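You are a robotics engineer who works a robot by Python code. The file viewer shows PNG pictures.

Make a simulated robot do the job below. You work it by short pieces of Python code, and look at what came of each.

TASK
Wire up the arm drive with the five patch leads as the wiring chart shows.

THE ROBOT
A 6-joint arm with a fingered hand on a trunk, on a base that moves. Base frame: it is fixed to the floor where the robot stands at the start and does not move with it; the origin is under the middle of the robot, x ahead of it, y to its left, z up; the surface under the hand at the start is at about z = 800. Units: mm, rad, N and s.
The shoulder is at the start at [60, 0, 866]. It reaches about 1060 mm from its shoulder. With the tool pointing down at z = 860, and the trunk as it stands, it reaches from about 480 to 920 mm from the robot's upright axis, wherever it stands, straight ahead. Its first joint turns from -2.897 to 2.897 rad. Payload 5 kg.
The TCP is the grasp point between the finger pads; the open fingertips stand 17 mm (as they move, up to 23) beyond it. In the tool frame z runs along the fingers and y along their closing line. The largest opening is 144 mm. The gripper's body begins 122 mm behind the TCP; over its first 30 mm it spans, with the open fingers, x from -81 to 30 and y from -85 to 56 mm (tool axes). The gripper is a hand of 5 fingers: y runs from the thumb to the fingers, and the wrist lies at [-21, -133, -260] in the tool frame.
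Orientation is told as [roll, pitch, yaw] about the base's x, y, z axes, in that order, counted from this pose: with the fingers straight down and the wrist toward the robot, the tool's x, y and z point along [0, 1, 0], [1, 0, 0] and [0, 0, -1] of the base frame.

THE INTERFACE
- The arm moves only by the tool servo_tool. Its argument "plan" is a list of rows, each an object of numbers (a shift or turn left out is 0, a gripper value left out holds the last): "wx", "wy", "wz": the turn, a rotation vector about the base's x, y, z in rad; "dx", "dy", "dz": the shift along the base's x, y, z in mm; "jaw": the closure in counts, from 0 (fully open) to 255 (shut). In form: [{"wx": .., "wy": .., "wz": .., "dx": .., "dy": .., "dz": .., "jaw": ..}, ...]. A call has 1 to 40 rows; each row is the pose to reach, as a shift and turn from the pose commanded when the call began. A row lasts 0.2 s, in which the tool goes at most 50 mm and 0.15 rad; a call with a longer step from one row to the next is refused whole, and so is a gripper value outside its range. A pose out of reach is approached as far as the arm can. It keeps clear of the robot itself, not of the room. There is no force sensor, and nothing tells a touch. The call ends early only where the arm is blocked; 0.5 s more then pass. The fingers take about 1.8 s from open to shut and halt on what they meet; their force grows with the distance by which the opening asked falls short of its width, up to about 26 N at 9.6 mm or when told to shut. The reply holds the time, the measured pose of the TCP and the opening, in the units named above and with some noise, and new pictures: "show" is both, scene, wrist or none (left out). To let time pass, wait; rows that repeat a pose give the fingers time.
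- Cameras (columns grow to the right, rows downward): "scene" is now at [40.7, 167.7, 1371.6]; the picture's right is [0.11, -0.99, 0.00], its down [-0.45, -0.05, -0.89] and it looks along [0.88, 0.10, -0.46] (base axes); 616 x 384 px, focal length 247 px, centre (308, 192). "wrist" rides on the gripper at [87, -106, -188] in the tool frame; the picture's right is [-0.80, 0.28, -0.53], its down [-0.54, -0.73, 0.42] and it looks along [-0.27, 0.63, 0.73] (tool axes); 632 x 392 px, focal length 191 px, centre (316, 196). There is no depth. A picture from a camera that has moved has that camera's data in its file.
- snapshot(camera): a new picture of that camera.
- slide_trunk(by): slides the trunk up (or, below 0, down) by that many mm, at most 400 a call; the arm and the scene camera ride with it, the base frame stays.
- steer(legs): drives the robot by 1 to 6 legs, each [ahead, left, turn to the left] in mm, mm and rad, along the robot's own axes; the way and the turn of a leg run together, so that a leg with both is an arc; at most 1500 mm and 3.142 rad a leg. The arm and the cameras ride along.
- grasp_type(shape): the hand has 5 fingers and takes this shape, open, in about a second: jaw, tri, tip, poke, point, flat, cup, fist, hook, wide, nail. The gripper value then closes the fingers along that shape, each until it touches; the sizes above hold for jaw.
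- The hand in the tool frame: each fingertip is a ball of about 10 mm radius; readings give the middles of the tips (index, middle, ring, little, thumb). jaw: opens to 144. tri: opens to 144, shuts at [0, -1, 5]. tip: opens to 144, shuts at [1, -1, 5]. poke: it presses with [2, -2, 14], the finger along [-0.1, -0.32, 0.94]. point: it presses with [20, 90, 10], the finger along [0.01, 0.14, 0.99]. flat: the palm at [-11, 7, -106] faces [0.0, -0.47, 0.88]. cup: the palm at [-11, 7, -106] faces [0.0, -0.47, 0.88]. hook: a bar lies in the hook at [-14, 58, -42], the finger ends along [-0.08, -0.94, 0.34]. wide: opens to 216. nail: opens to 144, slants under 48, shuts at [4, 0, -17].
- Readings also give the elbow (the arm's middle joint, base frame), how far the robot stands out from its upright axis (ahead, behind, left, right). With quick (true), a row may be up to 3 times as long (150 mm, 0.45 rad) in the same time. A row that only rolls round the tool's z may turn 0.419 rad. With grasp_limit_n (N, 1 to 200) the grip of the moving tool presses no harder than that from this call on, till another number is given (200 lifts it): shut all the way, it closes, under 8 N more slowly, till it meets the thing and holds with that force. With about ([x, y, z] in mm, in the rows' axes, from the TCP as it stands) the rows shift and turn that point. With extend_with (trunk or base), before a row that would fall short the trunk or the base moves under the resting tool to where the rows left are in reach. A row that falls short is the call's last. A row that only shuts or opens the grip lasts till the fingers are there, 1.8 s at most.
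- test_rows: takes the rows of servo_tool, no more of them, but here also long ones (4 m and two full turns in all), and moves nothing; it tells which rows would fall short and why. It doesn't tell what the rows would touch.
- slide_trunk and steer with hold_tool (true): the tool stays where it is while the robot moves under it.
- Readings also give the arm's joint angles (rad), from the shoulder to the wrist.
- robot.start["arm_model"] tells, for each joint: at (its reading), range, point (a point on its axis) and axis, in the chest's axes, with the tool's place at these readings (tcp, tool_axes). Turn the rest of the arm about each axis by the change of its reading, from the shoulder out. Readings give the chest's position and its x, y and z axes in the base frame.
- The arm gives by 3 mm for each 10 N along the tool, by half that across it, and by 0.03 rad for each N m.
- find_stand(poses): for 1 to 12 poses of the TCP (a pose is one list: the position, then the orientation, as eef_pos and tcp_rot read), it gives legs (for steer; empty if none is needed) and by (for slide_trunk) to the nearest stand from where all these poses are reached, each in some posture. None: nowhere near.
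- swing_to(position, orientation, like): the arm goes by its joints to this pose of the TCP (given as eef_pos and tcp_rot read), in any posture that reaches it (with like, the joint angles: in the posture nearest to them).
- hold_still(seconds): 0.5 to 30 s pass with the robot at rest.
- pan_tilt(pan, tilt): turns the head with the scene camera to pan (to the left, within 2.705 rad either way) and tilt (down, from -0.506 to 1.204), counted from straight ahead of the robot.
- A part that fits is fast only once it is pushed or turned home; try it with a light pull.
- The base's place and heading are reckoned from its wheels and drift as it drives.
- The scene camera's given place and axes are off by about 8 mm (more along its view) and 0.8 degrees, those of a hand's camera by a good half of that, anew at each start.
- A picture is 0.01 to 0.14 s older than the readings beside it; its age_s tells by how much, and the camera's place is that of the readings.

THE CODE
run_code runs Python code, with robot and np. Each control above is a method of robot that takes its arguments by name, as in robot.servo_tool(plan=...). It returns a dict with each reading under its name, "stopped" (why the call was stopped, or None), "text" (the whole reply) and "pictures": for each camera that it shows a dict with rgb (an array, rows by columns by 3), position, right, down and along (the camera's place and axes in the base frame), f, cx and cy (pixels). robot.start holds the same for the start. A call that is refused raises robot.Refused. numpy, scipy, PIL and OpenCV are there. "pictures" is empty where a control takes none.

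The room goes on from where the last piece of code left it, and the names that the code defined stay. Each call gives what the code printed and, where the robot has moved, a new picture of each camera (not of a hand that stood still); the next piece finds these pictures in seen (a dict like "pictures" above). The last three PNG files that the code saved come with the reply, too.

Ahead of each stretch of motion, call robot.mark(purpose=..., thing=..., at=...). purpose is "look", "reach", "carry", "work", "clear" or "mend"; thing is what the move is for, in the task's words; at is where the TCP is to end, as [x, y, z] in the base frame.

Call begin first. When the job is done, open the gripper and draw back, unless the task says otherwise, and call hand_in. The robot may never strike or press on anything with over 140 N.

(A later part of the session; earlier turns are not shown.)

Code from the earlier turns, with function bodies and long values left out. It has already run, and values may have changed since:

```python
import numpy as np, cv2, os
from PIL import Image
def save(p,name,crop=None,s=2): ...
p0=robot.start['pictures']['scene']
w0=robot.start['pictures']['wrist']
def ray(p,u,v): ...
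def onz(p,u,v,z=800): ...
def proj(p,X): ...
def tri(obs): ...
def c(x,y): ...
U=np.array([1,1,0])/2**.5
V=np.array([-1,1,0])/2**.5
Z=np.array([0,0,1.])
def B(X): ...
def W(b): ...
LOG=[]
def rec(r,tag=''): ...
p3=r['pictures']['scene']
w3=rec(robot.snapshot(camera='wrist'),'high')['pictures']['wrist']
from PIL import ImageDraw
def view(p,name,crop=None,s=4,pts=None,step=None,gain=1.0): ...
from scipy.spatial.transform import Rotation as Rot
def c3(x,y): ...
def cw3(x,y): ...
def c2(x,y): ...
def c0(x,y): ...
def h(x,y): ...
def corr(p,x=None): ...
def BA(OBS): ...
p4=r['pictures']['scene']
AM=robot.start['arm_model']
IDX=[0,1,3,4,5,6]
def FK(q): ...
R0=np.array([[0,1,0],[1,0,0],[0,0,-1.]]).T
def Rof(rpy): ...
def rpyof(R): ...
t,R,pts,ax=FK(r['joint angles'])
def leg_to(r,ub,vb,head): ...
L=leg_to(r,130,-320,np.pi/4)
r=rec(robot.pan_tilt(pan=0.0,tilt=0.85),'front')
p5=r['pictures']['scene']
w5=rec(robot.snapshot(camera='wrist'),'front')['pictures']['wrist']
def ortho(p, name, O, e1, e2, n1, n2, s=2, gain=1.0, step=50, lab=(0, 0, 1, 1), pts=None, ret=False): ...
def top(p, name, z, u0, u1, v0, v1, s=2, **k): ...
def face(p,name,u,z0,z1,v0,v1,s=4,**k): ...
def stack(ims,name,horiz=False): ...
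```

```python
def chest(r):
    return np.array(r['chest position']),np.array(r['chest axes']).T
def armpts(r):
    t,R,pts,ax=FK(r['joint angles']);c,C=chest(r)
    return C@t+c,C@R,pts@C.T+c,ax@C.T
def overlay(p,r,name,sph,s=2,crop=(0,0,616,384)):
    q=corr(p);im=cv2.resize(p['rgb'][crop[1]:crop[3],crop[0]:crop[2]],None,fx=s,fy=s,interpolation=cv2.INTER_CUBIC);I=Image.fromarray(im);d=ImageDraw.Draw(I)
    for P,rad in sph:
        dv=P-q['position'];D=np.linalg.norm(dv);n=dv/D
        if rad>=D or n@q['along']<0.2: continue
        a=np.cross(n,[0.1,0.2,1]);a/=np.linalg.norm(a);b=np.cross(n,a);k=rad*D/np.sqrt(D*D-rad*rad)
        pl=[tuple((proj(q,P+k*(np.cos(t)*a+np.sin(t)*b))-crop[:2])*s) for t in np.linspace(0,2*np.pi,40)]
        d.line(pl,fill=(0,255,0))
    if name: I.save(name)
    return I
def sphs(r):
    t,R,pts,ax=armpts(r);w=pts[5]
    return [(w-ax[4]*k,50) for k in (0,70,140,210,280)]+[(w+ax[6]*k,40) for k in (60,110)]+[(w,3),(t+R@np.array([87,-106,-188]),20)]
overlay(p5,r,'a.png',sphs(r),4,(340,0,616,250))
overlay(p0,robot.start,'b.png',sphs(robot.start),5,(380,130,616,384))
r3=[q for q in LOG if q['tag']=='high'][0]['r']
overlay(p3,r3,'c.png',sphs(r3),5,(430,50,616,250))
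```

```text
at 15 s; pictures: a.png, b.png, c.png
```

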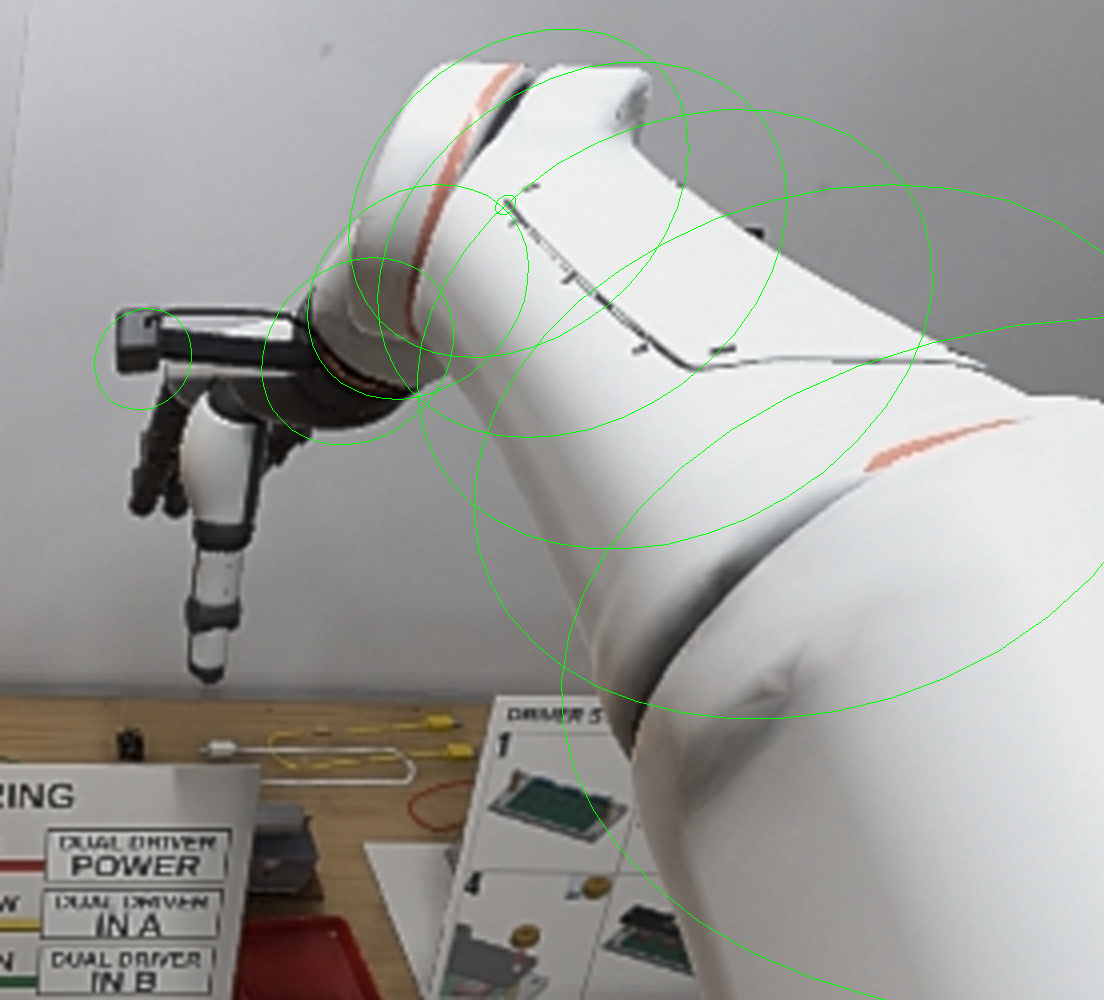

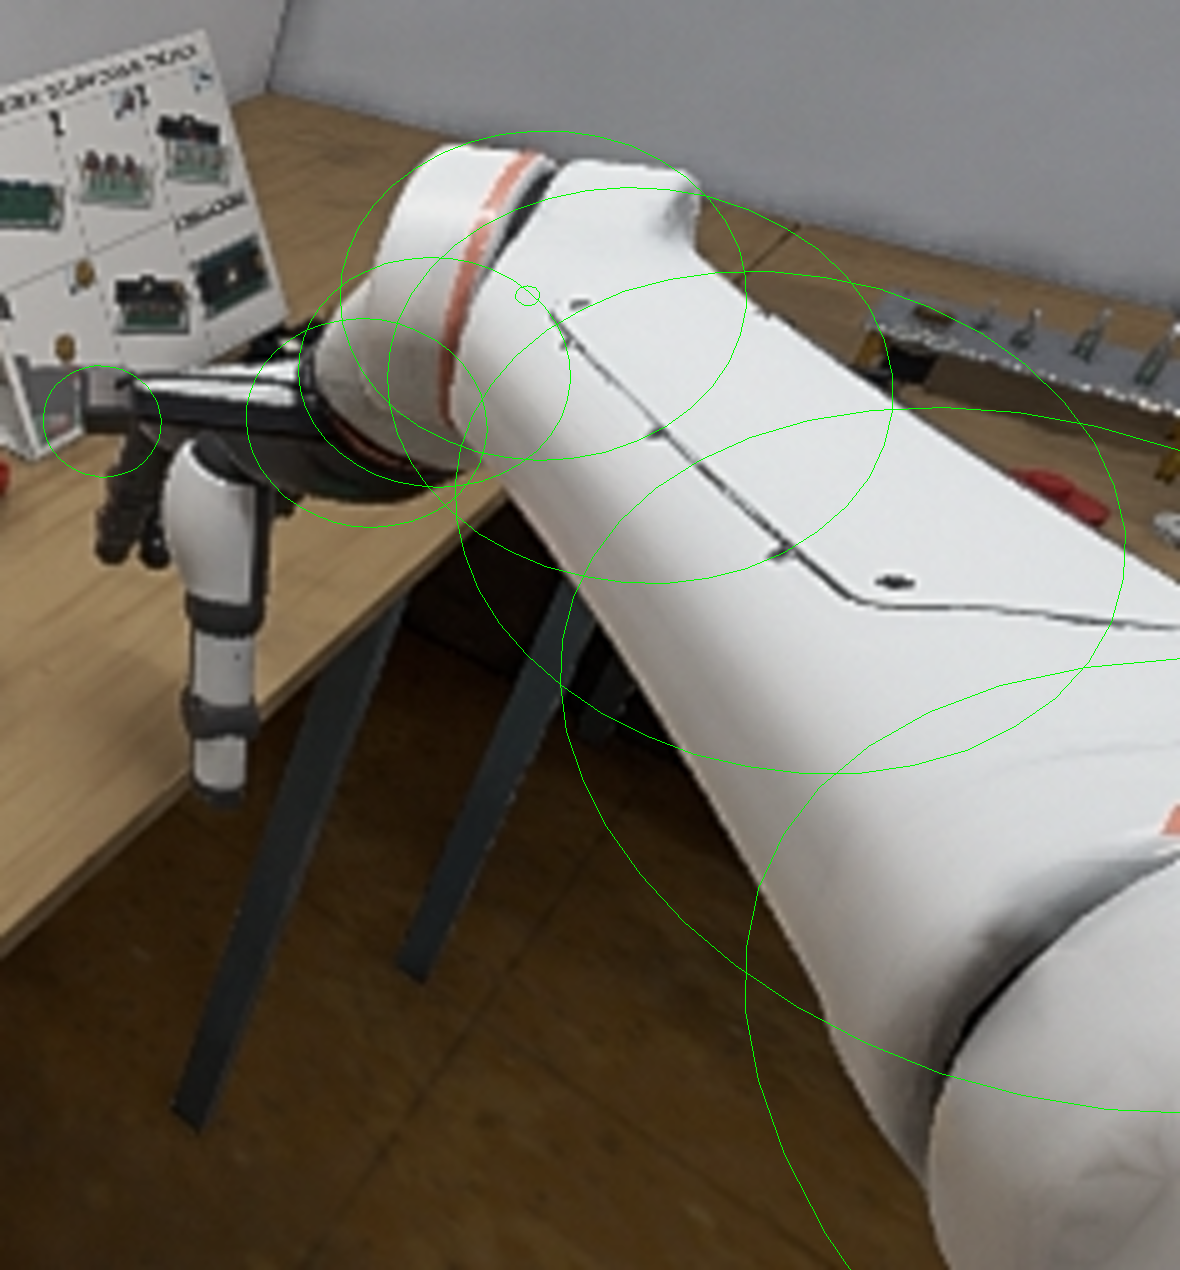

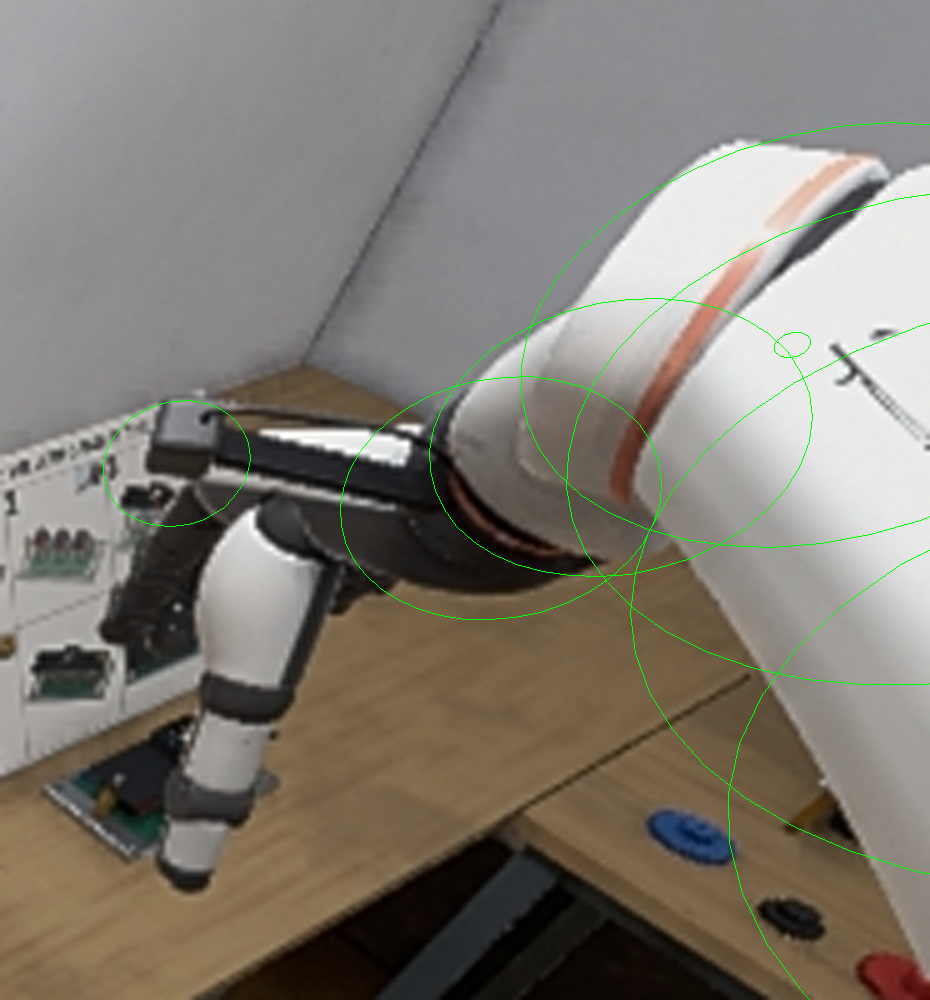

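```python
Wm=np.array([U,V,Z]).T   # bench->base
RNG=np.array(AM['range'])
def IK(P,R,q0,c,C):
    Pl=C.T@(P-c);Rl=C.T@R
    def f(x):
        q=np.array(q0,float);q[IDX]=x;t,Rr,_,_=FK(q)
        return np.r_[(t-Pl)/300,Rot.from_matrix(Rr@Rl.T).as_rotvec()]
    x=np.array(q0,float)[IDX]
    for it in range(40):
        e=f(x)
        if np.linalg.norm(e)<1e-5:break
        q=np.array(q0,float);q[IDX]=x;t,Rr,pts,ax=FK(q)
        J=np.array([np.r_[np.cross(ax[i],t-pts[i])/300,ax[i]] for i in IDX]).T
        dx=-np.linalg.solve(J.T@J+1e-5*np.eye(6),J.T@e);dx*=min(1,0.35/np.abs(dx).max());x=x+dx
    q=np.array(q0,float);q[IDX]=x
    return q,np.linalg.norm(f(x))
def RB(yaw=0,lean=0,roll=0):
    # bench-frame tool rotation. yaw: heading of tool x from +u (deg, ccw); lean>0: wrist goes toward +x side; roll about heading
    base=np.array([[1,0,0],[0,-1,0],[0,0,-1.]]).T
    return Rot.from_euler('z',yaw,degrees=True).as_matrix()@Rot.from_euler('x',roll,degrees=True).as_matrix()@Rot.from_euler('y',lean,degrees=True).as_matrix()@base
def box(c,hs,R=np.eye(3)): return (np.array(c,float),np.array(hs,float),R)
def panel(u0,z0,u1,z1,v0,v1,th=4):
    d=np.array([u1-u0,0,z1-z0]);L=np.linalg.norm(d);d=d/L;n=np.array([d[2],0,-d[0]])
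    return box(np.array([(u0+u1)/2,(v0+v1)/2,(z0+z1)/2])+n*th/2,[th/2,abs(v0-v1)/2,L/2],np.array([n,[0,1,0],d]).T)
def aabb(u0,u1,v0,v1,z0,z1): return box([(u0+u1)/2,(v0+v1)/2,(z0+z1)/2],[abs(u1-u0)/2,abs(v1-v0)/2,abs(z1-z0)/2])
OBST=dict(chart=panel(455,864,607,1120,-20,-442),foot=aabb(452,638,-20,-442,800,809),chart2=panel(593,803,744,1062,-688,-1110),
 dev=aabb(716,786,80,-375,800,872),mot=aabb(716,786,-395,-625,800,872),motc=aabb(735,770,-400,-625,800,900),wall=aabb(1003,1200,2000,-3000,0,3000),tray=aabb(575,685,-505,-648,800,828))
def dbox(b,P):
    q=np.abs((P-b[0])@b[2])-b[1]
    return np.linalg.norm(np.maximum(q,0),axis=-1)+np.minimum(q.max(axis=-1),0)
HAND=[([87,-106,-188],22),([50,-95,-185],20),([-21,-10,-120],42),([-50,15,-95],32),([0,15,-100],32),([-60,45,-55],22),([-38,50,-40],20),([-15,52,-40],20),([10,55,-60],18),([8,40,-25],14),([5,-45,-85],27),([0,-45,-45],16)]
def body(q,c,C):
    t,R,pts,ax=FK(q);t=C@t+c;R=C@R;pts=pts@C.T+c;ax=ax@C.T;w=pts[5]
    S=[(w,52,'wrist')]+[(w-ax[4]*k,42+k/35,'fore') for k in range(30,400,25)]+[(w+ax[6]*k,40,'flange') for k in (40,70,100,130)]+[(t+R@np.array(a),b,'cam' if a[0]>40 else 'hand') for a,b in HAND]
    return np.array([s[0] for s in S])@Wm,np.array([s[1] for s in S]),[s[2] for s in S]
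def clear(q,c,C,skip=()):
    P,rad,nm=body(q,c,C);out=[]
    for k,b in OBST.items():
        if k in skip: continue
        d=dbox(b,P)-rad;i=d.argmin();out.append((round(float(d[i])),k,nm[i]))
    return sorted(out)
def stand(ub,vb,zc=1180,hd=0):
    return W([ub,vb,zc]),Rot.from_euler('z',np.pi/4+hd).as_matrix()
def solve(pb,Rb,c,C,seeds=None):
    sols=[]
    for sd in seeds or [[0,0.3,0,1.3,a,b,d] for a in(-1.5,0,1.5) for b in(-1,1) for d in (-1.5,1.5)]:
        q,e=IK(W(pb),Wm@Rb,sd,c,C)
        q[4:]=(q[4:]+np.pi)%(2*np.pi)-np.pi
        if e<1e-3 and np.all(q>=RNG[:,0]-1e-6) and np.all(q<=RNG[:,1]+1e-6) and not any(np.abs(q-s_).max()<0.05 for s_ in sols): sols.append(q)
    return sols
np.set_printoptions(precision=2)
for ub,vb in [(130,-320),(230,-320)]:
  c_,C_=stand(ub,vb)
  for vs in (35,-50,-170,-350,-570):
    for yaw,lean in [(0,0),(0,8),(180,0)]:
        so=solve([692,vs,838],RB(yaw,lean),c_,C_)
        print(ub,vb,vs,yaw,lean,[q for q in so],[a for a in clear(so[0],c_,C_,('dev','mot','foot'))[:2]] if so else None)
```

```text
130 -320 35 0 0 [array([-0.79,  1.09,  0.  ,  1.11, -0.97,  1.74,  2.  ])] [(77, 'chart', 'fore'), (202, 'wall', 'cam')]
130 -320 35 0 8 [array([-0.76,  1.18,  0.  ,  0.95, -0.99,  1.92,  1.76])] [(64, 'chart', 'fore'), (177, 'wall', 'cam')]
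130 -320 35 180 0 [array([-0.4 ,  0.81,  0.  ,  1.66, -1.87, -0.8 ,  1.33]), array([-0.4 ,  0.81,  0.  ,  1.66,  0.85,  0.8 , -2.23])] [(20, 'chart', 'cam'), (229, 'wall', 'hand')]
130 -320 -50 0 0 [array([-0.7 ,  0.94,  0.  ,  1.41, -0.95,  1.52,  2.09])] [(31, 'chart', 'fore'), (202, 'wall', 'cam')]
130 -320 -50 0 8 [array([-0.66,  1.01,  0.  ,  1.28, -0.93,  1.68,  1.87])] [(34, 'chart', 'fore'), (177, 'wall', 'cam')]
130 -320 -50 180 0 [array([-0.26,  0.76,  0.  ,  1.76, -1.87, -0.86,  1.21]), array([-0.26,  0.76,  0.  ,  1.76,  0.82,  0.86, -2.38])] [(20, 'chart', 'cam'), (229, 'wall', 'hand')]
130 -320 -170 0 0 [array([-0.53,  0.79,  0.  ,  1.7 , -0.98,  1.3 ,  2.16])] [(-4, 'chart', 'fore'), (160, 'motc', 'hand')]
130 -320 -170 0 8 [array([-0.5 ,  0.85,  0.  ,  1.58, -0.94,  1.44,  1.93])] [(21, 'chart', 'fore'), (159, 'motc', 'hand')]
130 -320 -170 180 0 [array([-0.03,  0.73,  0.  ,  1.83, -1.93, -0.97,  1.11]), array([-0.03,  0.73,  0.  ,  1.83,  0.7 ,  0.97, -2.55])] [(20, 'chart', 'cam'), (158, 'motc', 'flange')]
130 -320 -350 0 0 [array([-0.21,  0.67,  0.  ,  1.94,  2.57, -1.05, -0.4 ]), array([-0.21,  0.67,  0.  ,  1.94, -1.14,  1.05,  2.18])] [(0, 'chart', 'fore'), (15, 'motc', 'hand')]
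130 -320 -350 0 8 [array([-0.2 ,  0.73,  0.  ,  1.82,  2.73, -1.19, -0.56]), array([-0.2 ,  0.73,  0.  ,  1.82, -1.06,  1.19,  1.93])] [(7, 'motc', 'hand'), (26, 'chart', 'fore')]
130 -320 -350 180 0 [array([ 0.3 ,  0.77,  0.  ,  1.74, -2.07, -1.17,  1.05]), array([ 0.3 ,  0.77,  0.  ,  1.74,  0.43,  1.17, -2.73])] [(23, 'chart', 'cam'), (26, 'motc', 'hand')]
130 -320 -570 0 0 [array([ 0.24,  0.68,  0.  ,  1.93,  2.24, -0.82, -0.65]), array([ 0.24,  0.68,  0.  ,  1.93, -1.33,  0.82,  2.06])] [(-1, 'chart', 'fore'), (15, 'motc', 'hand')]
130 -320 -570 0 8 [array([ 0.22,  0.74,  0.  ,  1.81,  2.44, -0.98, -0.82]), array([ 0.22,  0.74,  0.  ,  1.81, -1.22,  0.98,  1.8 ])] [(7, 'motc', 'hand'), (24, 'tray', 'hand')]
130 -320 -570 180 0 [array([ 0.63,  0.99,  0.  ,  1.31, -2.16, -1.55,  1.13]), array([ 0.63,  0.99,  0.  ,  1.31,  0.07,  1.55, -2.92])] [(-29, 'motc', 'hand'), (-10, 'chart2', 'flange')]
230 -320 35 0 0 [array([-0.91,  0.92,  0.  ,  1.45, -0.86,  1.59,  2.21])] [(90, 'chart', 'fore'), (202, 'wall', 'cam')]
230 -320 35 0 8 [array([-0.86,  0.97,  0.  ,  1.34, -0.84,  1.71,  2.01])] [(87, 'chart', 'fore'), (177, 'wall', 'cam')]
230 -320 35 180 0 [array([-0.48,  0.65,  0.  ,  1.99, -1.66, -0.68,  1.07]), array([-0.48,  0.65,  0.  ,  1.99,  1.13,  0.68, -2.43])] [(20, 'chart', 'cam'), (229, 'wall', 'hand')]
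230 -320 -50 0 0 [array([-0.81,  0.78,  0.  ,  1.71, -0.86,  1.4 ,  2.28])] [(42, 'chart', 'fore'), (202, 'wall', 'cam')]
230 -320 -50 0 8 [array([-0.77,  0.83,  0.  ,  1.61, -0.82,  1.52,  2.07])] [(52, 'chart', 'fore'), (177, 'wall', 'cam')]
230 -320 -50 180 0 [array([-0.31,  0.6 ,  0.  ,  2.09, -1.68, -0.75,  0.95]), array([-0.31,  0.6 ,  0.  ,  2.09,  1.07,  0.75, -2.57])] [(20, 'chart', 'cam'), (229, 'wall', 'hand')]
230 -320 -170 0 0 [array([-0.64,  0.65,  0.  ,  2.  , -0.93,  1.19,  2.35])] [(5, 'chart', 'fore'), (160, 'motc', 'hand')]
230 -320 -170 0 8 [array([-0.6 ,  0.69,  0.  ,  1.9 , -0.87,  1.3 ,  2.12])] [(34, 'chart', 'fore'), (159, 'motc', 'hand')]
230 -320 -170 180 0 [array([-0.04,  0.57,  0.  ,  2.16, -1.81, -0.86,  0.87]), array([-0.04,  0.57,  0.  ,  2.16,  0.88,  0.86, -2.72])] [(20, 'chart', 'cam'), (158, 'motc', 'flange')]
230 -320 -350 0 0 [array([-0.27,  0.52,  0.  ,  2.25,  2.46, -0.95, -0.25]), array([-0.27,  0.52,  0.  ,  2.25, -1.18,  0.95,  2.39])] [(8, 'chart', 'fore'), (15, 'motc', 'hand')]
230 -320 -350 0 8 [array([-0.24,  0.57,  0.  ,  2.14,  2.64, -1.06, -0.44]), array([-0.24,  0.57,  0.  ,  2.14, -1.07,  1.06,  2.13])] [(7, 'motc', 'hand'), (37, 'chart', 'fore')]
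230 -320 -350 180 0 [array([ 0.37,  0.61,  0.  ,  2.07, -2.06, -1.06,  0.85]), array([ 0.37,  0.61,  0.  ,  2.07,  0.51,  1.06, -2.87])] [(23, 'chart', 'cam'), (26, 'motc', 'hand')]
230 -320 -570 0 0 [array([ 0.3 ,  0.53,  0.  ,  2.24,  1.98, -0.73, -0.44]), array([ 0.3 ,  0.53,  0.  ,  2.24, -1.54,  0.73,  2.32])] [(8, 'chart', 'fore'), (15, 'motc', 'hand')]
230 -320 -570 0 8 [array([ 0.27,  0.58,  0.  ,  2.13,  2.23, -0.86, -0.67]), array([ 0.27,  0.58,  0.  ,  2.13, -1.36,  0.86,  2.02])] [(7, 'motc', 'hand'), (24, 'tray', 'hand')]
230 -320 -570 180 0 [array([ 0.74,  0.82,  0.  ,  1.65, -2.24, -1.41,  0.92])] [(-29, 'motc', 'hand'), (-10, 'chart2', 'flange')]
at 15 s; pictures: none, as the robot has not moved
```

```python
ims=[]
for i in range(4):
    s_=robot.snapshot(camera='wrist');p=s_['pictures']['wrist'];ims.append(p['rgb'].astype(float))
    print(s_['time_s'],s_['eef_pos'],s_['tcp_rot'],s_['joint angles'],p['position'],s_['robot x, y, heading'],s_['chest position'])
print(np.std(ims,axis=0).mean())
top(p5,'a.png',804,300,1020,150,-1000,1.3)
def cw5(x,y): return x/2,y/2
q5=corr(w5);s5=corr(p5)
print('TL',B(tri([(q5,*h(9,310)),(s5,*h(517,381))])[0]),tri([(q5,*h(9,310)),(s5,*h(517,381))])[1])
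for n,uv in dict(FL=h(532,570),FR=h(783,571)).items(): print(n,B(onz(s5,*uv,803)))
print('TL,TR',B(onz(s5,*h(517,381),1119)),B(onz(s5,*h(808,383),1119)),B(onz(q5,*h(9,310),1119)),B(onz(q5,*h(555,566),1119)))
```

```text
Traceback (most recent call last):
  File "code15", line 5, in <module>
    print(s_['time_s'],s_['eef_pos'],s_['tcp_rot'],s_['joint angles'],p['position'],s_['robot x, y, heading'],s_['chest position'])
          ~~^^^^^^^^^^
KeyError: 'time_s'
at 15 s; pictures: none, as the robot has not moved
```

```python
print(s_.keys(),s_['text'])
ims=[]
for i in range(4):
    s_=robot.snapshot(camera='wrist');p=s_['pictures']['wrist'];ims.append(p['rgb'].astype(float))
    print(p['position'],p['right']*1000,p['along']*1000,p['age_s'])
print(np.std(ims,axis=0).mean())
top(p5,'a.png',804,300,1020,150,-1000,1.3)
q5=corr(w5);s5=corr(p5)
print('TL',B(tri([(q5,*h(9,310)),(s5,*h(517,381))])[0]),tri([(q5,*h(9,310)),(s5,*h(517,381))])[1])
for n,uv in dict(FL=h(532,570),FR=h(783,571)).items(): print(n,B(onz(s5,*uv,803)))
print('TL,TR',B(onz(s5,*h(517,381),1119)),B(onz(s5,*h(808,383),1119)),B(onz(q5,*h(9,310),1119)),B(onz(q5,*h(555,566),1119)))
```

```text
dict_keys(['stopped', 'text', 'taken', 'pictures']) taken
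[ 588.1  194.6 1444.5] [ 766.5 -356.2  534.6] [ 630.5  258.7 -731.7] 0.042
[ 588.1  194.6 1444.5] [ 766.5 -356.2  534.6] [ 630.5  258.7 -731.7] 0.042
[ 588.1  194.6 1444.5] [ 766.5 -356.2  534.6] [ 630.5  258.7 -731.7] 0.042
[ 588.1  194.6 1444.5] [ 766.5 -356.2  534.6] [ 630.5  258.7 -731.7] 0.042
6.852129824103508
TL [ 602.85  -25.89 1121.28] [array([-1. , -1.9]), array([0.5, 0.6])]
FL [453.61 -25.83 803.  ]
FR [ 459.03 -455.79  803.  ]
TL,TR [ 606.94  -23.54 1119.  ] [ 611.67 -439.84 1119.  ] [ 602.03  -26.52 1119.  ] [ 613.24 -388.5  1119.  ]
at 15 s; pictures: a.png
```

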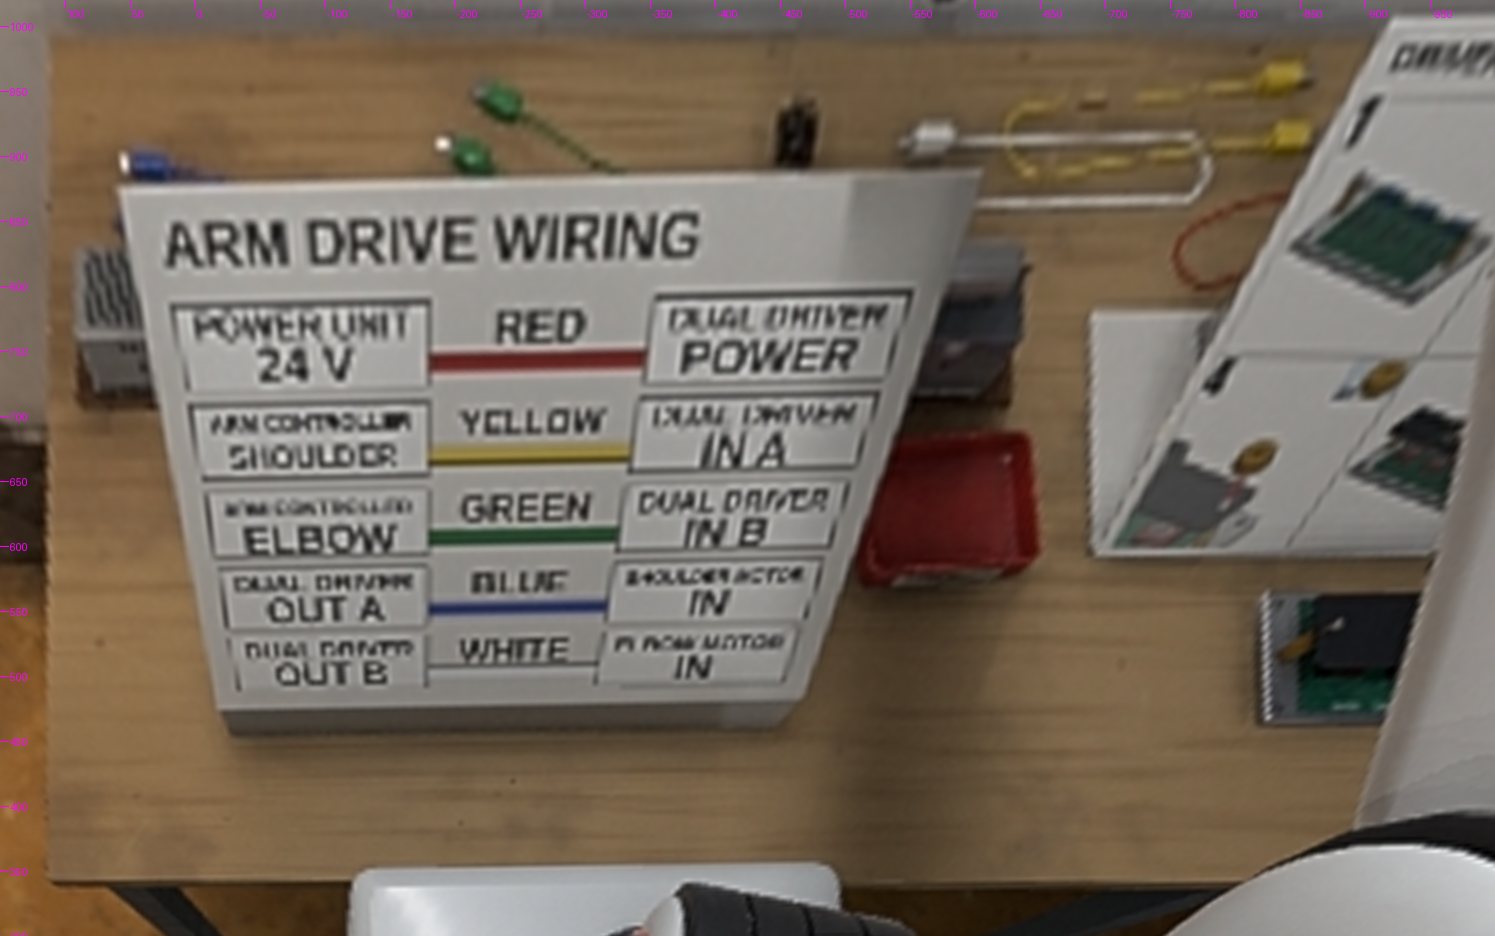

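```python
from scipy.spatial.transform import Slerp
print([ (np.round(i.mean((0,1)),1)) for i in ims], np.abs(ims[0]-ims[1]).mean())
stack([Image.fromarray(cv2.resize(np.clip(a[150:260,130:300],0,255).astype(np.uint8),None,fx=4,fy=4,interpolation=cv2.INTER_CUBIC)) for a in (ims[0],np.mean(ims,0))],'a.png',True)
ST={'r':r}
def setcmd(r):
    ST['p']=B(r['eef_pos']);ST['R']=Wm.T@Rof(r['tcp_rot']);ST['r']=r
setcmd(r)
def meas(r=None):
    r=r or ST['r'];return B(r['eef_pos']),Wm.T@Rof(r['tcp_rot'])
def build(wps,v=35,w=0.11,ease=True,smooth=0,p0=None,R0_=None):
    # wps: list of (pos,R,jaw or None) in bench frame -> list of poses, flowing through the waypoints
    P=[ST['p'] if p0 is None else p0]+[np.array(a[0],float) for a in wps];Rs=[ST['R'] if R0_ is None else R0_]+[a[1] for a in wps]
    J=[ST.get('jaw',0)]
    for a in wps: J.append(J[-1] if len(a)<3 or a[2] is None else a[2])
    T=[0]
    for i in range(1,len(P)):
        vv=wps[i-1][3] if len(wps[i-1])>3 else v
        T.append(T[-1]+max(np.linalg.norm(P[i]-P[i-1])/vv,Rot.from_matrix(Rs[i]@Rs[i-1].T).magnitude()/w,abs(J[i]-J[i-1])/30,1e-3))
    T=np.array(T);n=int(np.ceil(T[-1]+(1.5 if ease and T[-1]>2 else 0)-1e-6));n=max(n,1)
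    if ease and n>3:
        sp=np.minimum(1,np.minimum((np.arange(n)+.5)/1.5,(n-np.arange(n)-.5)/1.5));ts=np.cumsum(sp)/sp.sum()*T[-1]
    else: ts=np.arange(1,n+1)/n*T[-1]
    ts=np.minimum(ts,T[-1]);sl=Slerp(T,Rot.from_matrix(Rs));P=np.array(P)
    pos=np.array([np.interp(ts,T,P[:,k]) for k in range(3)]).T
    for _ in range(smooth):
        e=np.vstack([P[0],pos]);pos[:-1]=0.25*e[:-2]+0.5*e[1:-1]+0.25*e[2:]
    return [(pos[i],sl(t).as_matrix(),float(np.interp(t,T,J))) for i,t in enumerate(ts)]
def rows_of(path):
    rows=[]
    for p,R,j in path:
        d=W(p-ST['p']);w=Wm@Rot.from_matrix(R@ST['R'].T).as_rotvec()
        rows.append(dict(dx=float(d[0]),dy=float(d[1]),dz=float(d[2]),wx=float(w[0]),wy=float(w[1]),wz=float(w[2]),jaw=float(j)))
    return rows
def check(path,skip=(),verbose=True,q=None,cC=None):
    q=np.array(ST['r']['joint angles'] if q is None else q,float);c,C=cC or chest(ST['r']);worst={};mq=0;bad=[]
    for i,(p,R,j) in enumerate(path):
        q2,e=IK(W(p),Wm@R,q,c,C);mq=max(mq,np.abs(q2-q).max());q=q2
        if e>1e-3 or np.any(q<RNG[:,0]-1e-6) or np.any(q>RNG[:,1]+1e-6): bad.append((i,round(e,3),np.round(q,2).tolist()))
        for d,k,nm in clear(q,c,C,skip):
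            if k not in worst or d<worst[k][0]: worst[k]=(d,nm,i)
    if verbose: print('rows',len(path),'maxdq %.2f'%mq,'qend',q,'bad',bad[:2],{k:v for k,v in worst.items() if v[0]<70})
    return q,bad,worst
def run(path,show=None,tag='',**k):
    for i in range(0,len(path),40):
        pp=path[i:i+40];kw=dict(k)
        if show and i+40>=len(path): kw['show']=show
        r=rec(robot.servo_tool(plan=rows_of(pp),**kw),tag)
        ST['r']=r;ST['p'],ST['R'],ST['jaw']=pp[-1]
        if r['stopped']:
            print('STOPPED',r['stopped'],r['text']);break
    rep();return r
def rep():
    r=ST['r'];p,R=meas()
    print('t',r['time_s'],'pos',p,'err',p-ST['p'],'rot err(deg)',np.degrees(Rot.from_matrix(R@ST['R'].T).as_rotvec()),'w',r['width'],'q',r['joint angles'])
def snap(cam='wrist',n=6,tag=''):
    ps=[robot.snapshot(camera=cam)['pictures'][cam] for i in range(n)]
    p=dict(ps[-1]);p['rgb']=np.clip(np.mean([q['rgb'] for q in ps],0),0,255).astype(np.float32);p['cam']=cam;p['tag']=tag
    p['r']={a:b for a,b in ST['r'].items() if a not in('pictures','text')};p['cmd']=(ST['p'].copy(),ST['R'].copy());IM.append(p);return p
IM=[]
Rg=RB(90+0.7,0,-30.5);print(Rg.T)
dn=Rg[:,2];top_=np.array([608,-232,1119.]);Pg=top_+dn*45+Rg[:,1]*2
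print(Pg)
path=build([(Pg-dn*85,Rg,130)]);check(path)
```

```text
[array([166.6, 159.7, 151.5]), array([176.2, 168.8, 160.3]), array([181.9, 174.3, 165.4]), array([164.4, 157.5, 149.5])] 9.161931940497718
[[-0.01  1.    0.  ]
 [ 0.86  0.01  0.51]
 [ 0.51  0.01 -0.86]]
[ 632.56 -231.7  1081.24]
rows 7 maxdq 0.90 qend [-0.38 -0.78  0.    2.8  -1.76  0.4   1.71] bad [(4, np.float64(0.0), [-0.15, -0.73, 0.0, 2.64, -0.69, 0.26, 0.63]), (5, np.float64(0.0), [-0.31, -0.78, 0.0, 2.76, -1.56, 0.33, 1.53])] {'chart': (62, 'hand', 6)}
at 15 s; pictures: a.png
```

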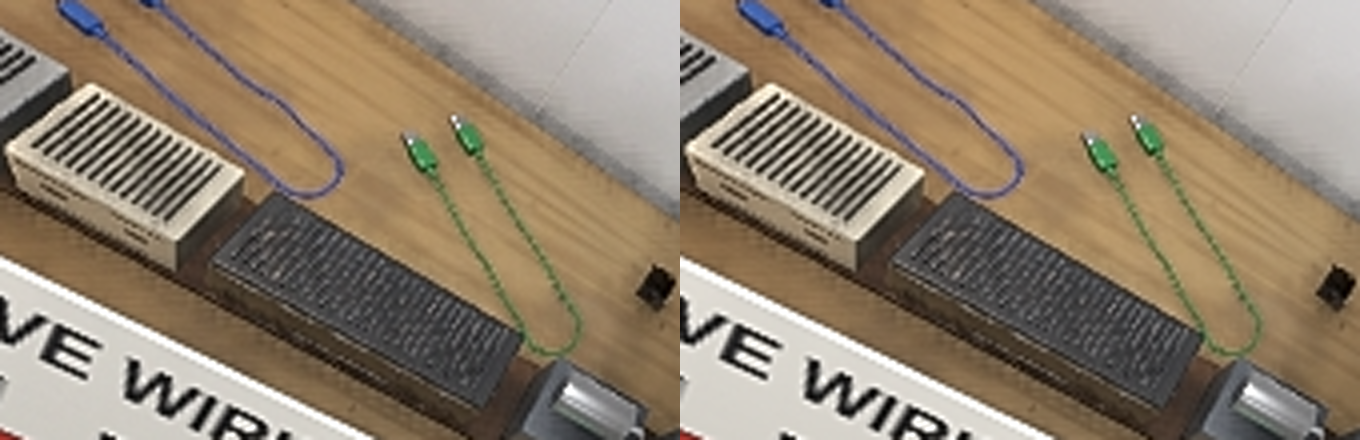

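```python
Rg=RB(90+0.7,0,30.5);print(Rg.T)
dn=Rg[:,2];Pg=top_+dn*45+Rg[:,1]*2
print(Pg)
path=build([(Pg-dn*85,Rg,130)]);q,_,_=check(path)
def about(p,R,piv,axis,deg):
    Q=Rot.from_rotvec(np.array(axis,float)*np.radians(deg)).as_matrix();return piv+Q@(p-piv),Q@R
piv=np.array([456,-232,803.])
pt,Rt=about(Pg,Rg,piv,Rg[:,0],-15);print(pt,Rt.T)
sh=np.array([-98,-330,0]);up=np.array([0,0,25])
path=build([(Pg-dn*85,Rg,130),(Pg,Rg),(pt,Rt),(pt+up,Rt),(pt+up+sh,Rt),(pt+sh,Rt),(Pg+sh,Rg),(Pg+sh-dn*85,Rg)]);check(path,('chart',))
q=np.array(ST['r']['joint angles'])
for p,R,j in path:
    q,e=IK(W(p),Wm@R,q,*chest(ST['r']));print(np.round(p),q)
```

```text
[[-0.01  1.    0.  ]
 [ 0.86  0.01 -0.51]
 [-0.51 -0.01 -0.86]]
[ 586.89 -232.26 1079.21]
rows 7 maxdq 0.09 qend [-0.14  0.06  0.    1.81 -0.41  1.37 -0.25] bad [] {'chart': (62, 'hand', 6)}
[ 510.94 -233.19 1103.67] [[-0.01  1.    0.  ]
 [ 0.96  0.01 -0.27]
 [-0.27 -0.   -0.96]]
rows 28 maxdq 0.19 qend [ 0.64  0.01  0.    1.86 -0.32  1.4  -1.07] bad [] {}
[ 659. -355. 1251.] [ 0.18 -0.29  0.    1.98 -0.13  1.   -0.5 ]
[ 653. -329. 1230.] [ 0.1  -0.23  0.    1.95 -0.23  1.08 -0.41]
[ 646. -303. 1209.] [ 0.02 -0.17  0.    1.92 -0.3   1.16 -0.35]
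[ 640. -277. 1189.] [-0.04 -0.09  0.    1.88 -0.35  1.24 -0.3 ]
[ 634. -251. 1168.] [-0.1  -0.01  0.    1.84 -0.39  1.32 -0.27]
[ 626. -232. 1145.] [-0.14  0.05  0.    1.84 -0.4   1.35 -0.24]
[ 608. -232. 1116.] [-0.14  0.02  0.    1.94 -0.37  1.26 -0.2 ]
[ 591. -232. 1087.] [-0.15  0.    0.    2.04 -0.34  1.16 -0.17]
[ 564. -233. 1087.] [-0.17 -0.14  0.    2.18 -0.32  1.06 -0.1 ]
[ 533. -233. 1097.] [-0.2  -0.32  0.    2.33 -0.34  0.99 -0.03]
[ 511. -233. 1113.] [-0.23 -0.48  0.    2.41 -0.37  0.99  0.02]
[ 506. -251. 1129.] [-0.17 -0.52  0.    2.4  -0.36  1.05 -0.08]
[ 496. -283. 1129.] [-0.05 -0.56  0.    2.43 -0.3   1.06 -0.24]
[ 486. -316. 1129.] [ 0.09 -0.6   0.    2.44 -0.25  1.08 -0.4 ]
[ 477. -348. 1129.] [ 0.23 -0.61  0.    2.45 -0.19  1.1  -0.58]
[ 467. -381. 1129.] [ 0.37 -0.61  0.    2.45 -0.14  1.12 -0.76]
[ 457. -413. 1129.] [ 0.52 -0.59  0.    2.44 -0.09  1.14 -0.93]
[ 448. -446. 1129.] [ 0.65 -0.56  0.    2.42 -0.05  1.17 -1.09]
[ 438. -478. 1129.] [ 0.77 -0.51  0.    2.39 -0.02  1.19 -1.23]
[ 429. -511. 1129.] [ 0.88 -0.46  0.    2.36  0.01  1.2  -1.36]
[ 419. -543. 1129.] [ 0.97 -0.39  0.    2.31  0.02  1.22 -1.47]
[ 413. -563. 1116.] [ 1.02 -0.34  0.    2.3   0.05  1.19 -1.53]
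[ 433. -563. 1097.] [ 0.92 -0.26  0.    2.27 -0.01  1.13 -1.39]
[ 464. -563. 1087.] [ 0.79 -0.13  0.    2.17 -0.13  1.13 -1.19]
[ 492. -562. 1084.] [ 0.7  -0.02  0.    2.07 -0.24  1.19 -1.07]
[ 509. -562. 1114.] [ 0.67 -0.01  0.    1.98 -0.27  1.28 -1.07]
[ 526. -562. 1143.] [ 0.65  0.    0.    1.89 -0.31  1.37 -1.07]
[ 532. -562. 1152.] [ 0.64  0.01  0.    1.86 -0.32  1.4  -1.07]
at 15 s; pictures: none, as the robot has not moved
```

```python
robot.mark(purpose="reach",thing="wiring chart (stands in front of the sockets)",at=W(Pg).tolist())
path=build([(Pg-dn*80,Rg,135)])
r=run(path)
print(r['fingertips'])
w6=snap('wrist',tag='prechart');p6=snap('scene')
w6['rgb']=w6['rgb'].astype(np.uint8)
def pp(p,bs): q=corr(p);return [proj(q,W(b)) for b in bs]
view(w6,'a.png',None,2.3,step=50,pts=pp(w6,[[604+k*0.0145,-22-k,1119] for k in range(0,421,30)]))
```

```text
t 17.8 pos [ 627.2 -233.2 1148.4] err [-0.28 -1.44  0.26] rot err(deg) [-0.15  0.04  0.17] w 68.1 q [-0.133, 0.047, 0.0, 1.827, -0.403, 1.361, -0.255]
[[7.9, 45.1, 5.9], [-15.0, 45.1, 6.1], [-39.1, 45.2, 0.7], [-60.5, 47.8, -16.8], [-0.3, -44.8, 3.8]]
at 18 s; pictures: scene, wrist, a.png
```

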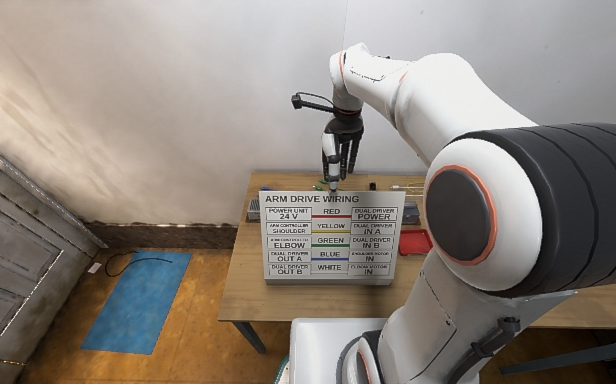

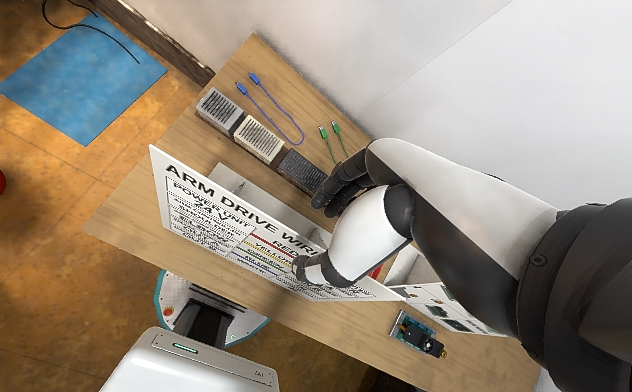

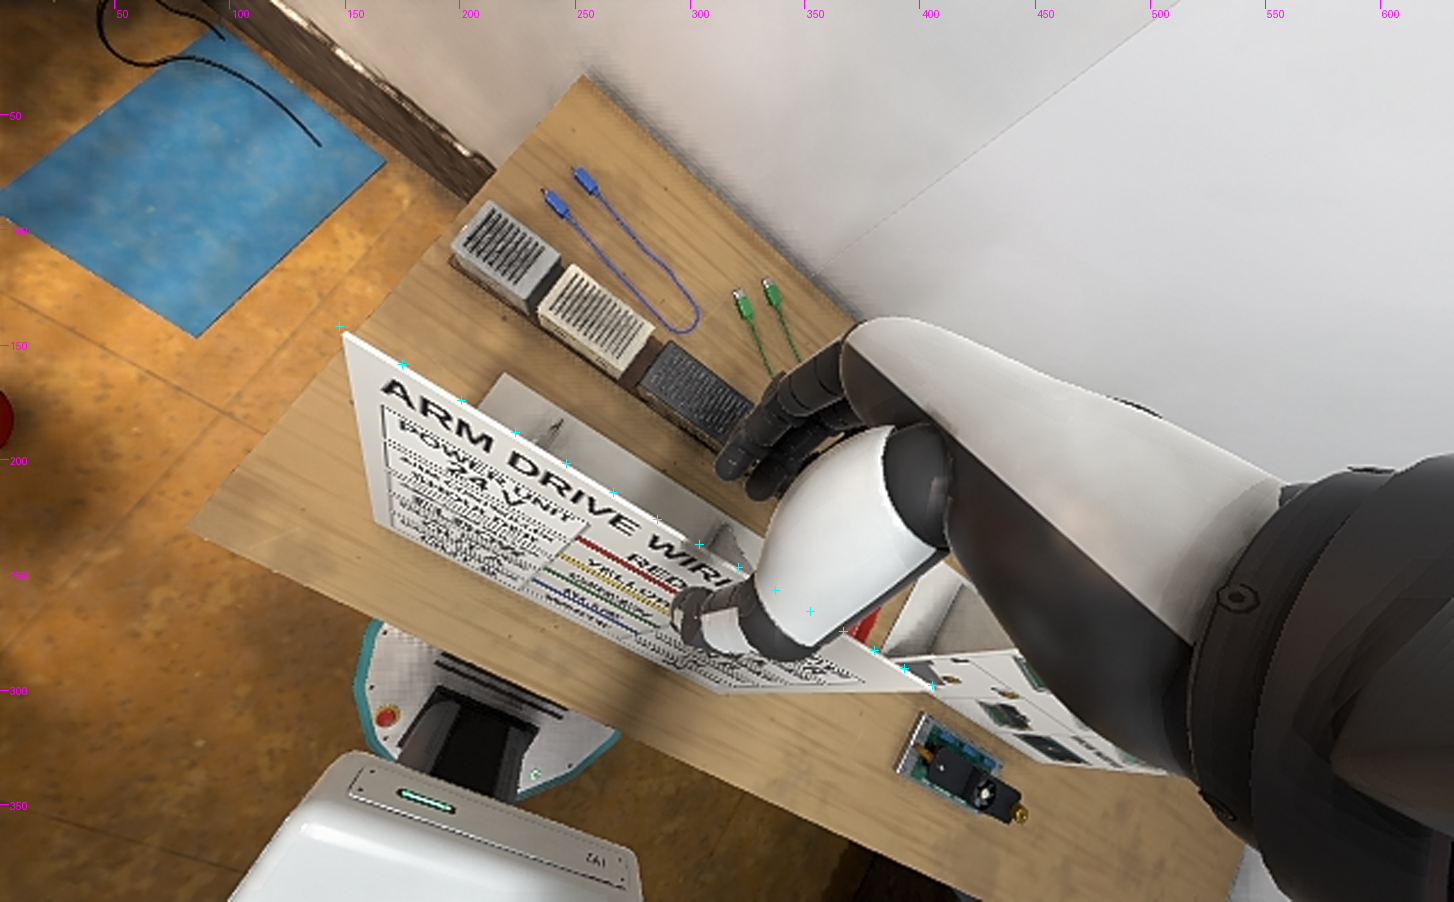

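```python
view(w6,'a.png',(180,70,350,260),7,gain=1.1)
view(p6,'b.png',(270,30,420,220),6,gain=1.2)
```

```text
at 18 s; pictures: a.png, b.png
```

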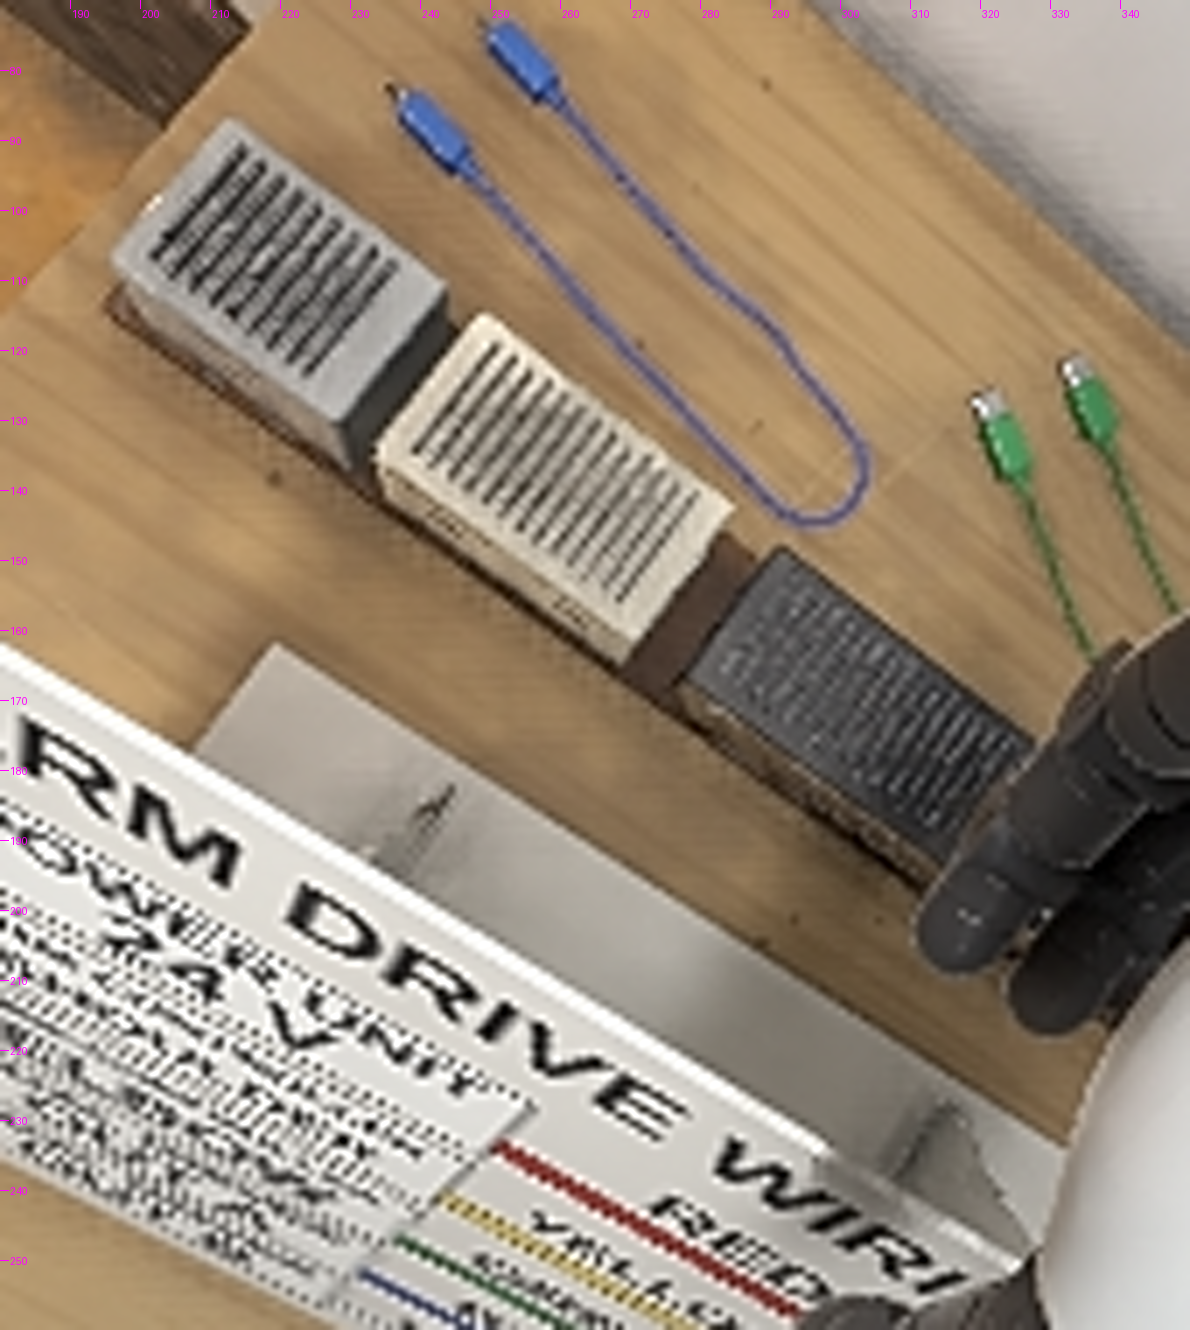

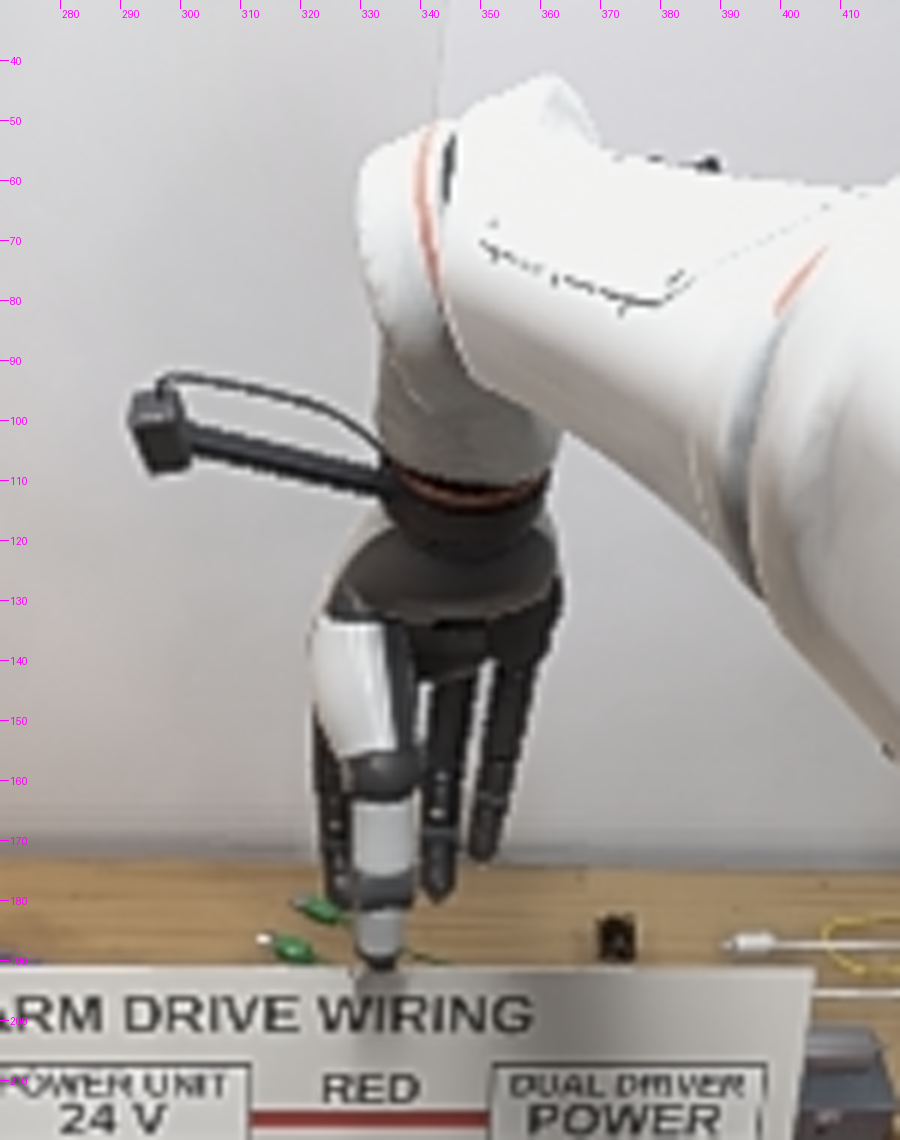

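```python
r=run(build([(Pg,Rg,175)],v=28))
r=run([(Pg,Rg,255)],grasp_limit_n=12)
print(r['fingertips'])
wa=snap('wrist',tag='grip');pa=snap('scene')
robot.mark(purpose="carry",thing="wiring chart (set aside)",at=W(Pg+sh).tolist())
p_,R_=about(Pg,Rg,piv,Rg[:,0],-1.2)
r=run([(*about(Pg,Rg,piv,Rg[:,0],-0.6),255),(p_,R_,255)])
print(r['fingertips'])
wb=snap('wrist',tag='test');pb=snap('scene')
def nrm(p): a=p['rgb'].astype(np.float32);return a/a.mean()*128
d=np.abs(nrm(pa)-nrm(pb))*4
view(np.clip(d,0,255),'a.png',(220,120,460,320),4)
view(wb,'b.png',None,2,step=50,pts=pp(wb,[[604+k*0.0145,-22-k,1119] for k in range(0,421,30)]))
view(wa,'c.png',None,2,step=50,pts=pp(wa,[[604+k*0.0145,-22-k,1119] for k in range(0,421,30)]))
```

```text
t 19.3 pos [ 586.9  -232.07 1080.4 ] err [0.01 0.19 1.19] rot err(deg) [-0.15  0.04  0.17] w 45.6 q [-0.148, -0.002, 0.0, 2.056, -0.333, 1.145, -0.161]
t 21.4 pos [ 586.97 -232.14 1080.1 ] err [0.08 0.11 0.89] rot err(deg) [-0.2  -0.02  0.37] w 0.0 q [-0.148, -0.002, 0.0, 2.056, -0.333, 1.143, -0.164]
[[7.9, 7.4, 5.0], [-16.2, 7.8, 4.9], [-39.1, 7.8, 0.8], [-61.0, 6.8, -16.6], [0.2, -12.7, 4.6]]
t 22.3 pos [ 581.17 -233.13 1082.  ] err [ 0.1  -0.8   0.11] rot err(deg) [-0.    0.26  0.42] w 0.0 q [-0.148, -0.035, 0.0, 2.086, -0.326, 1.126, -0.159]
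[[8.9, 8.2, 4.4], [-16.2, 7.8, 4.9], [-38.6, 6.8, 0.8], [-61.1, 5.9, -17.5], [0.0, -11.0, 4.3]]
at 22 s; pictures: scene, wrist, a.png, b.png, c.png
```

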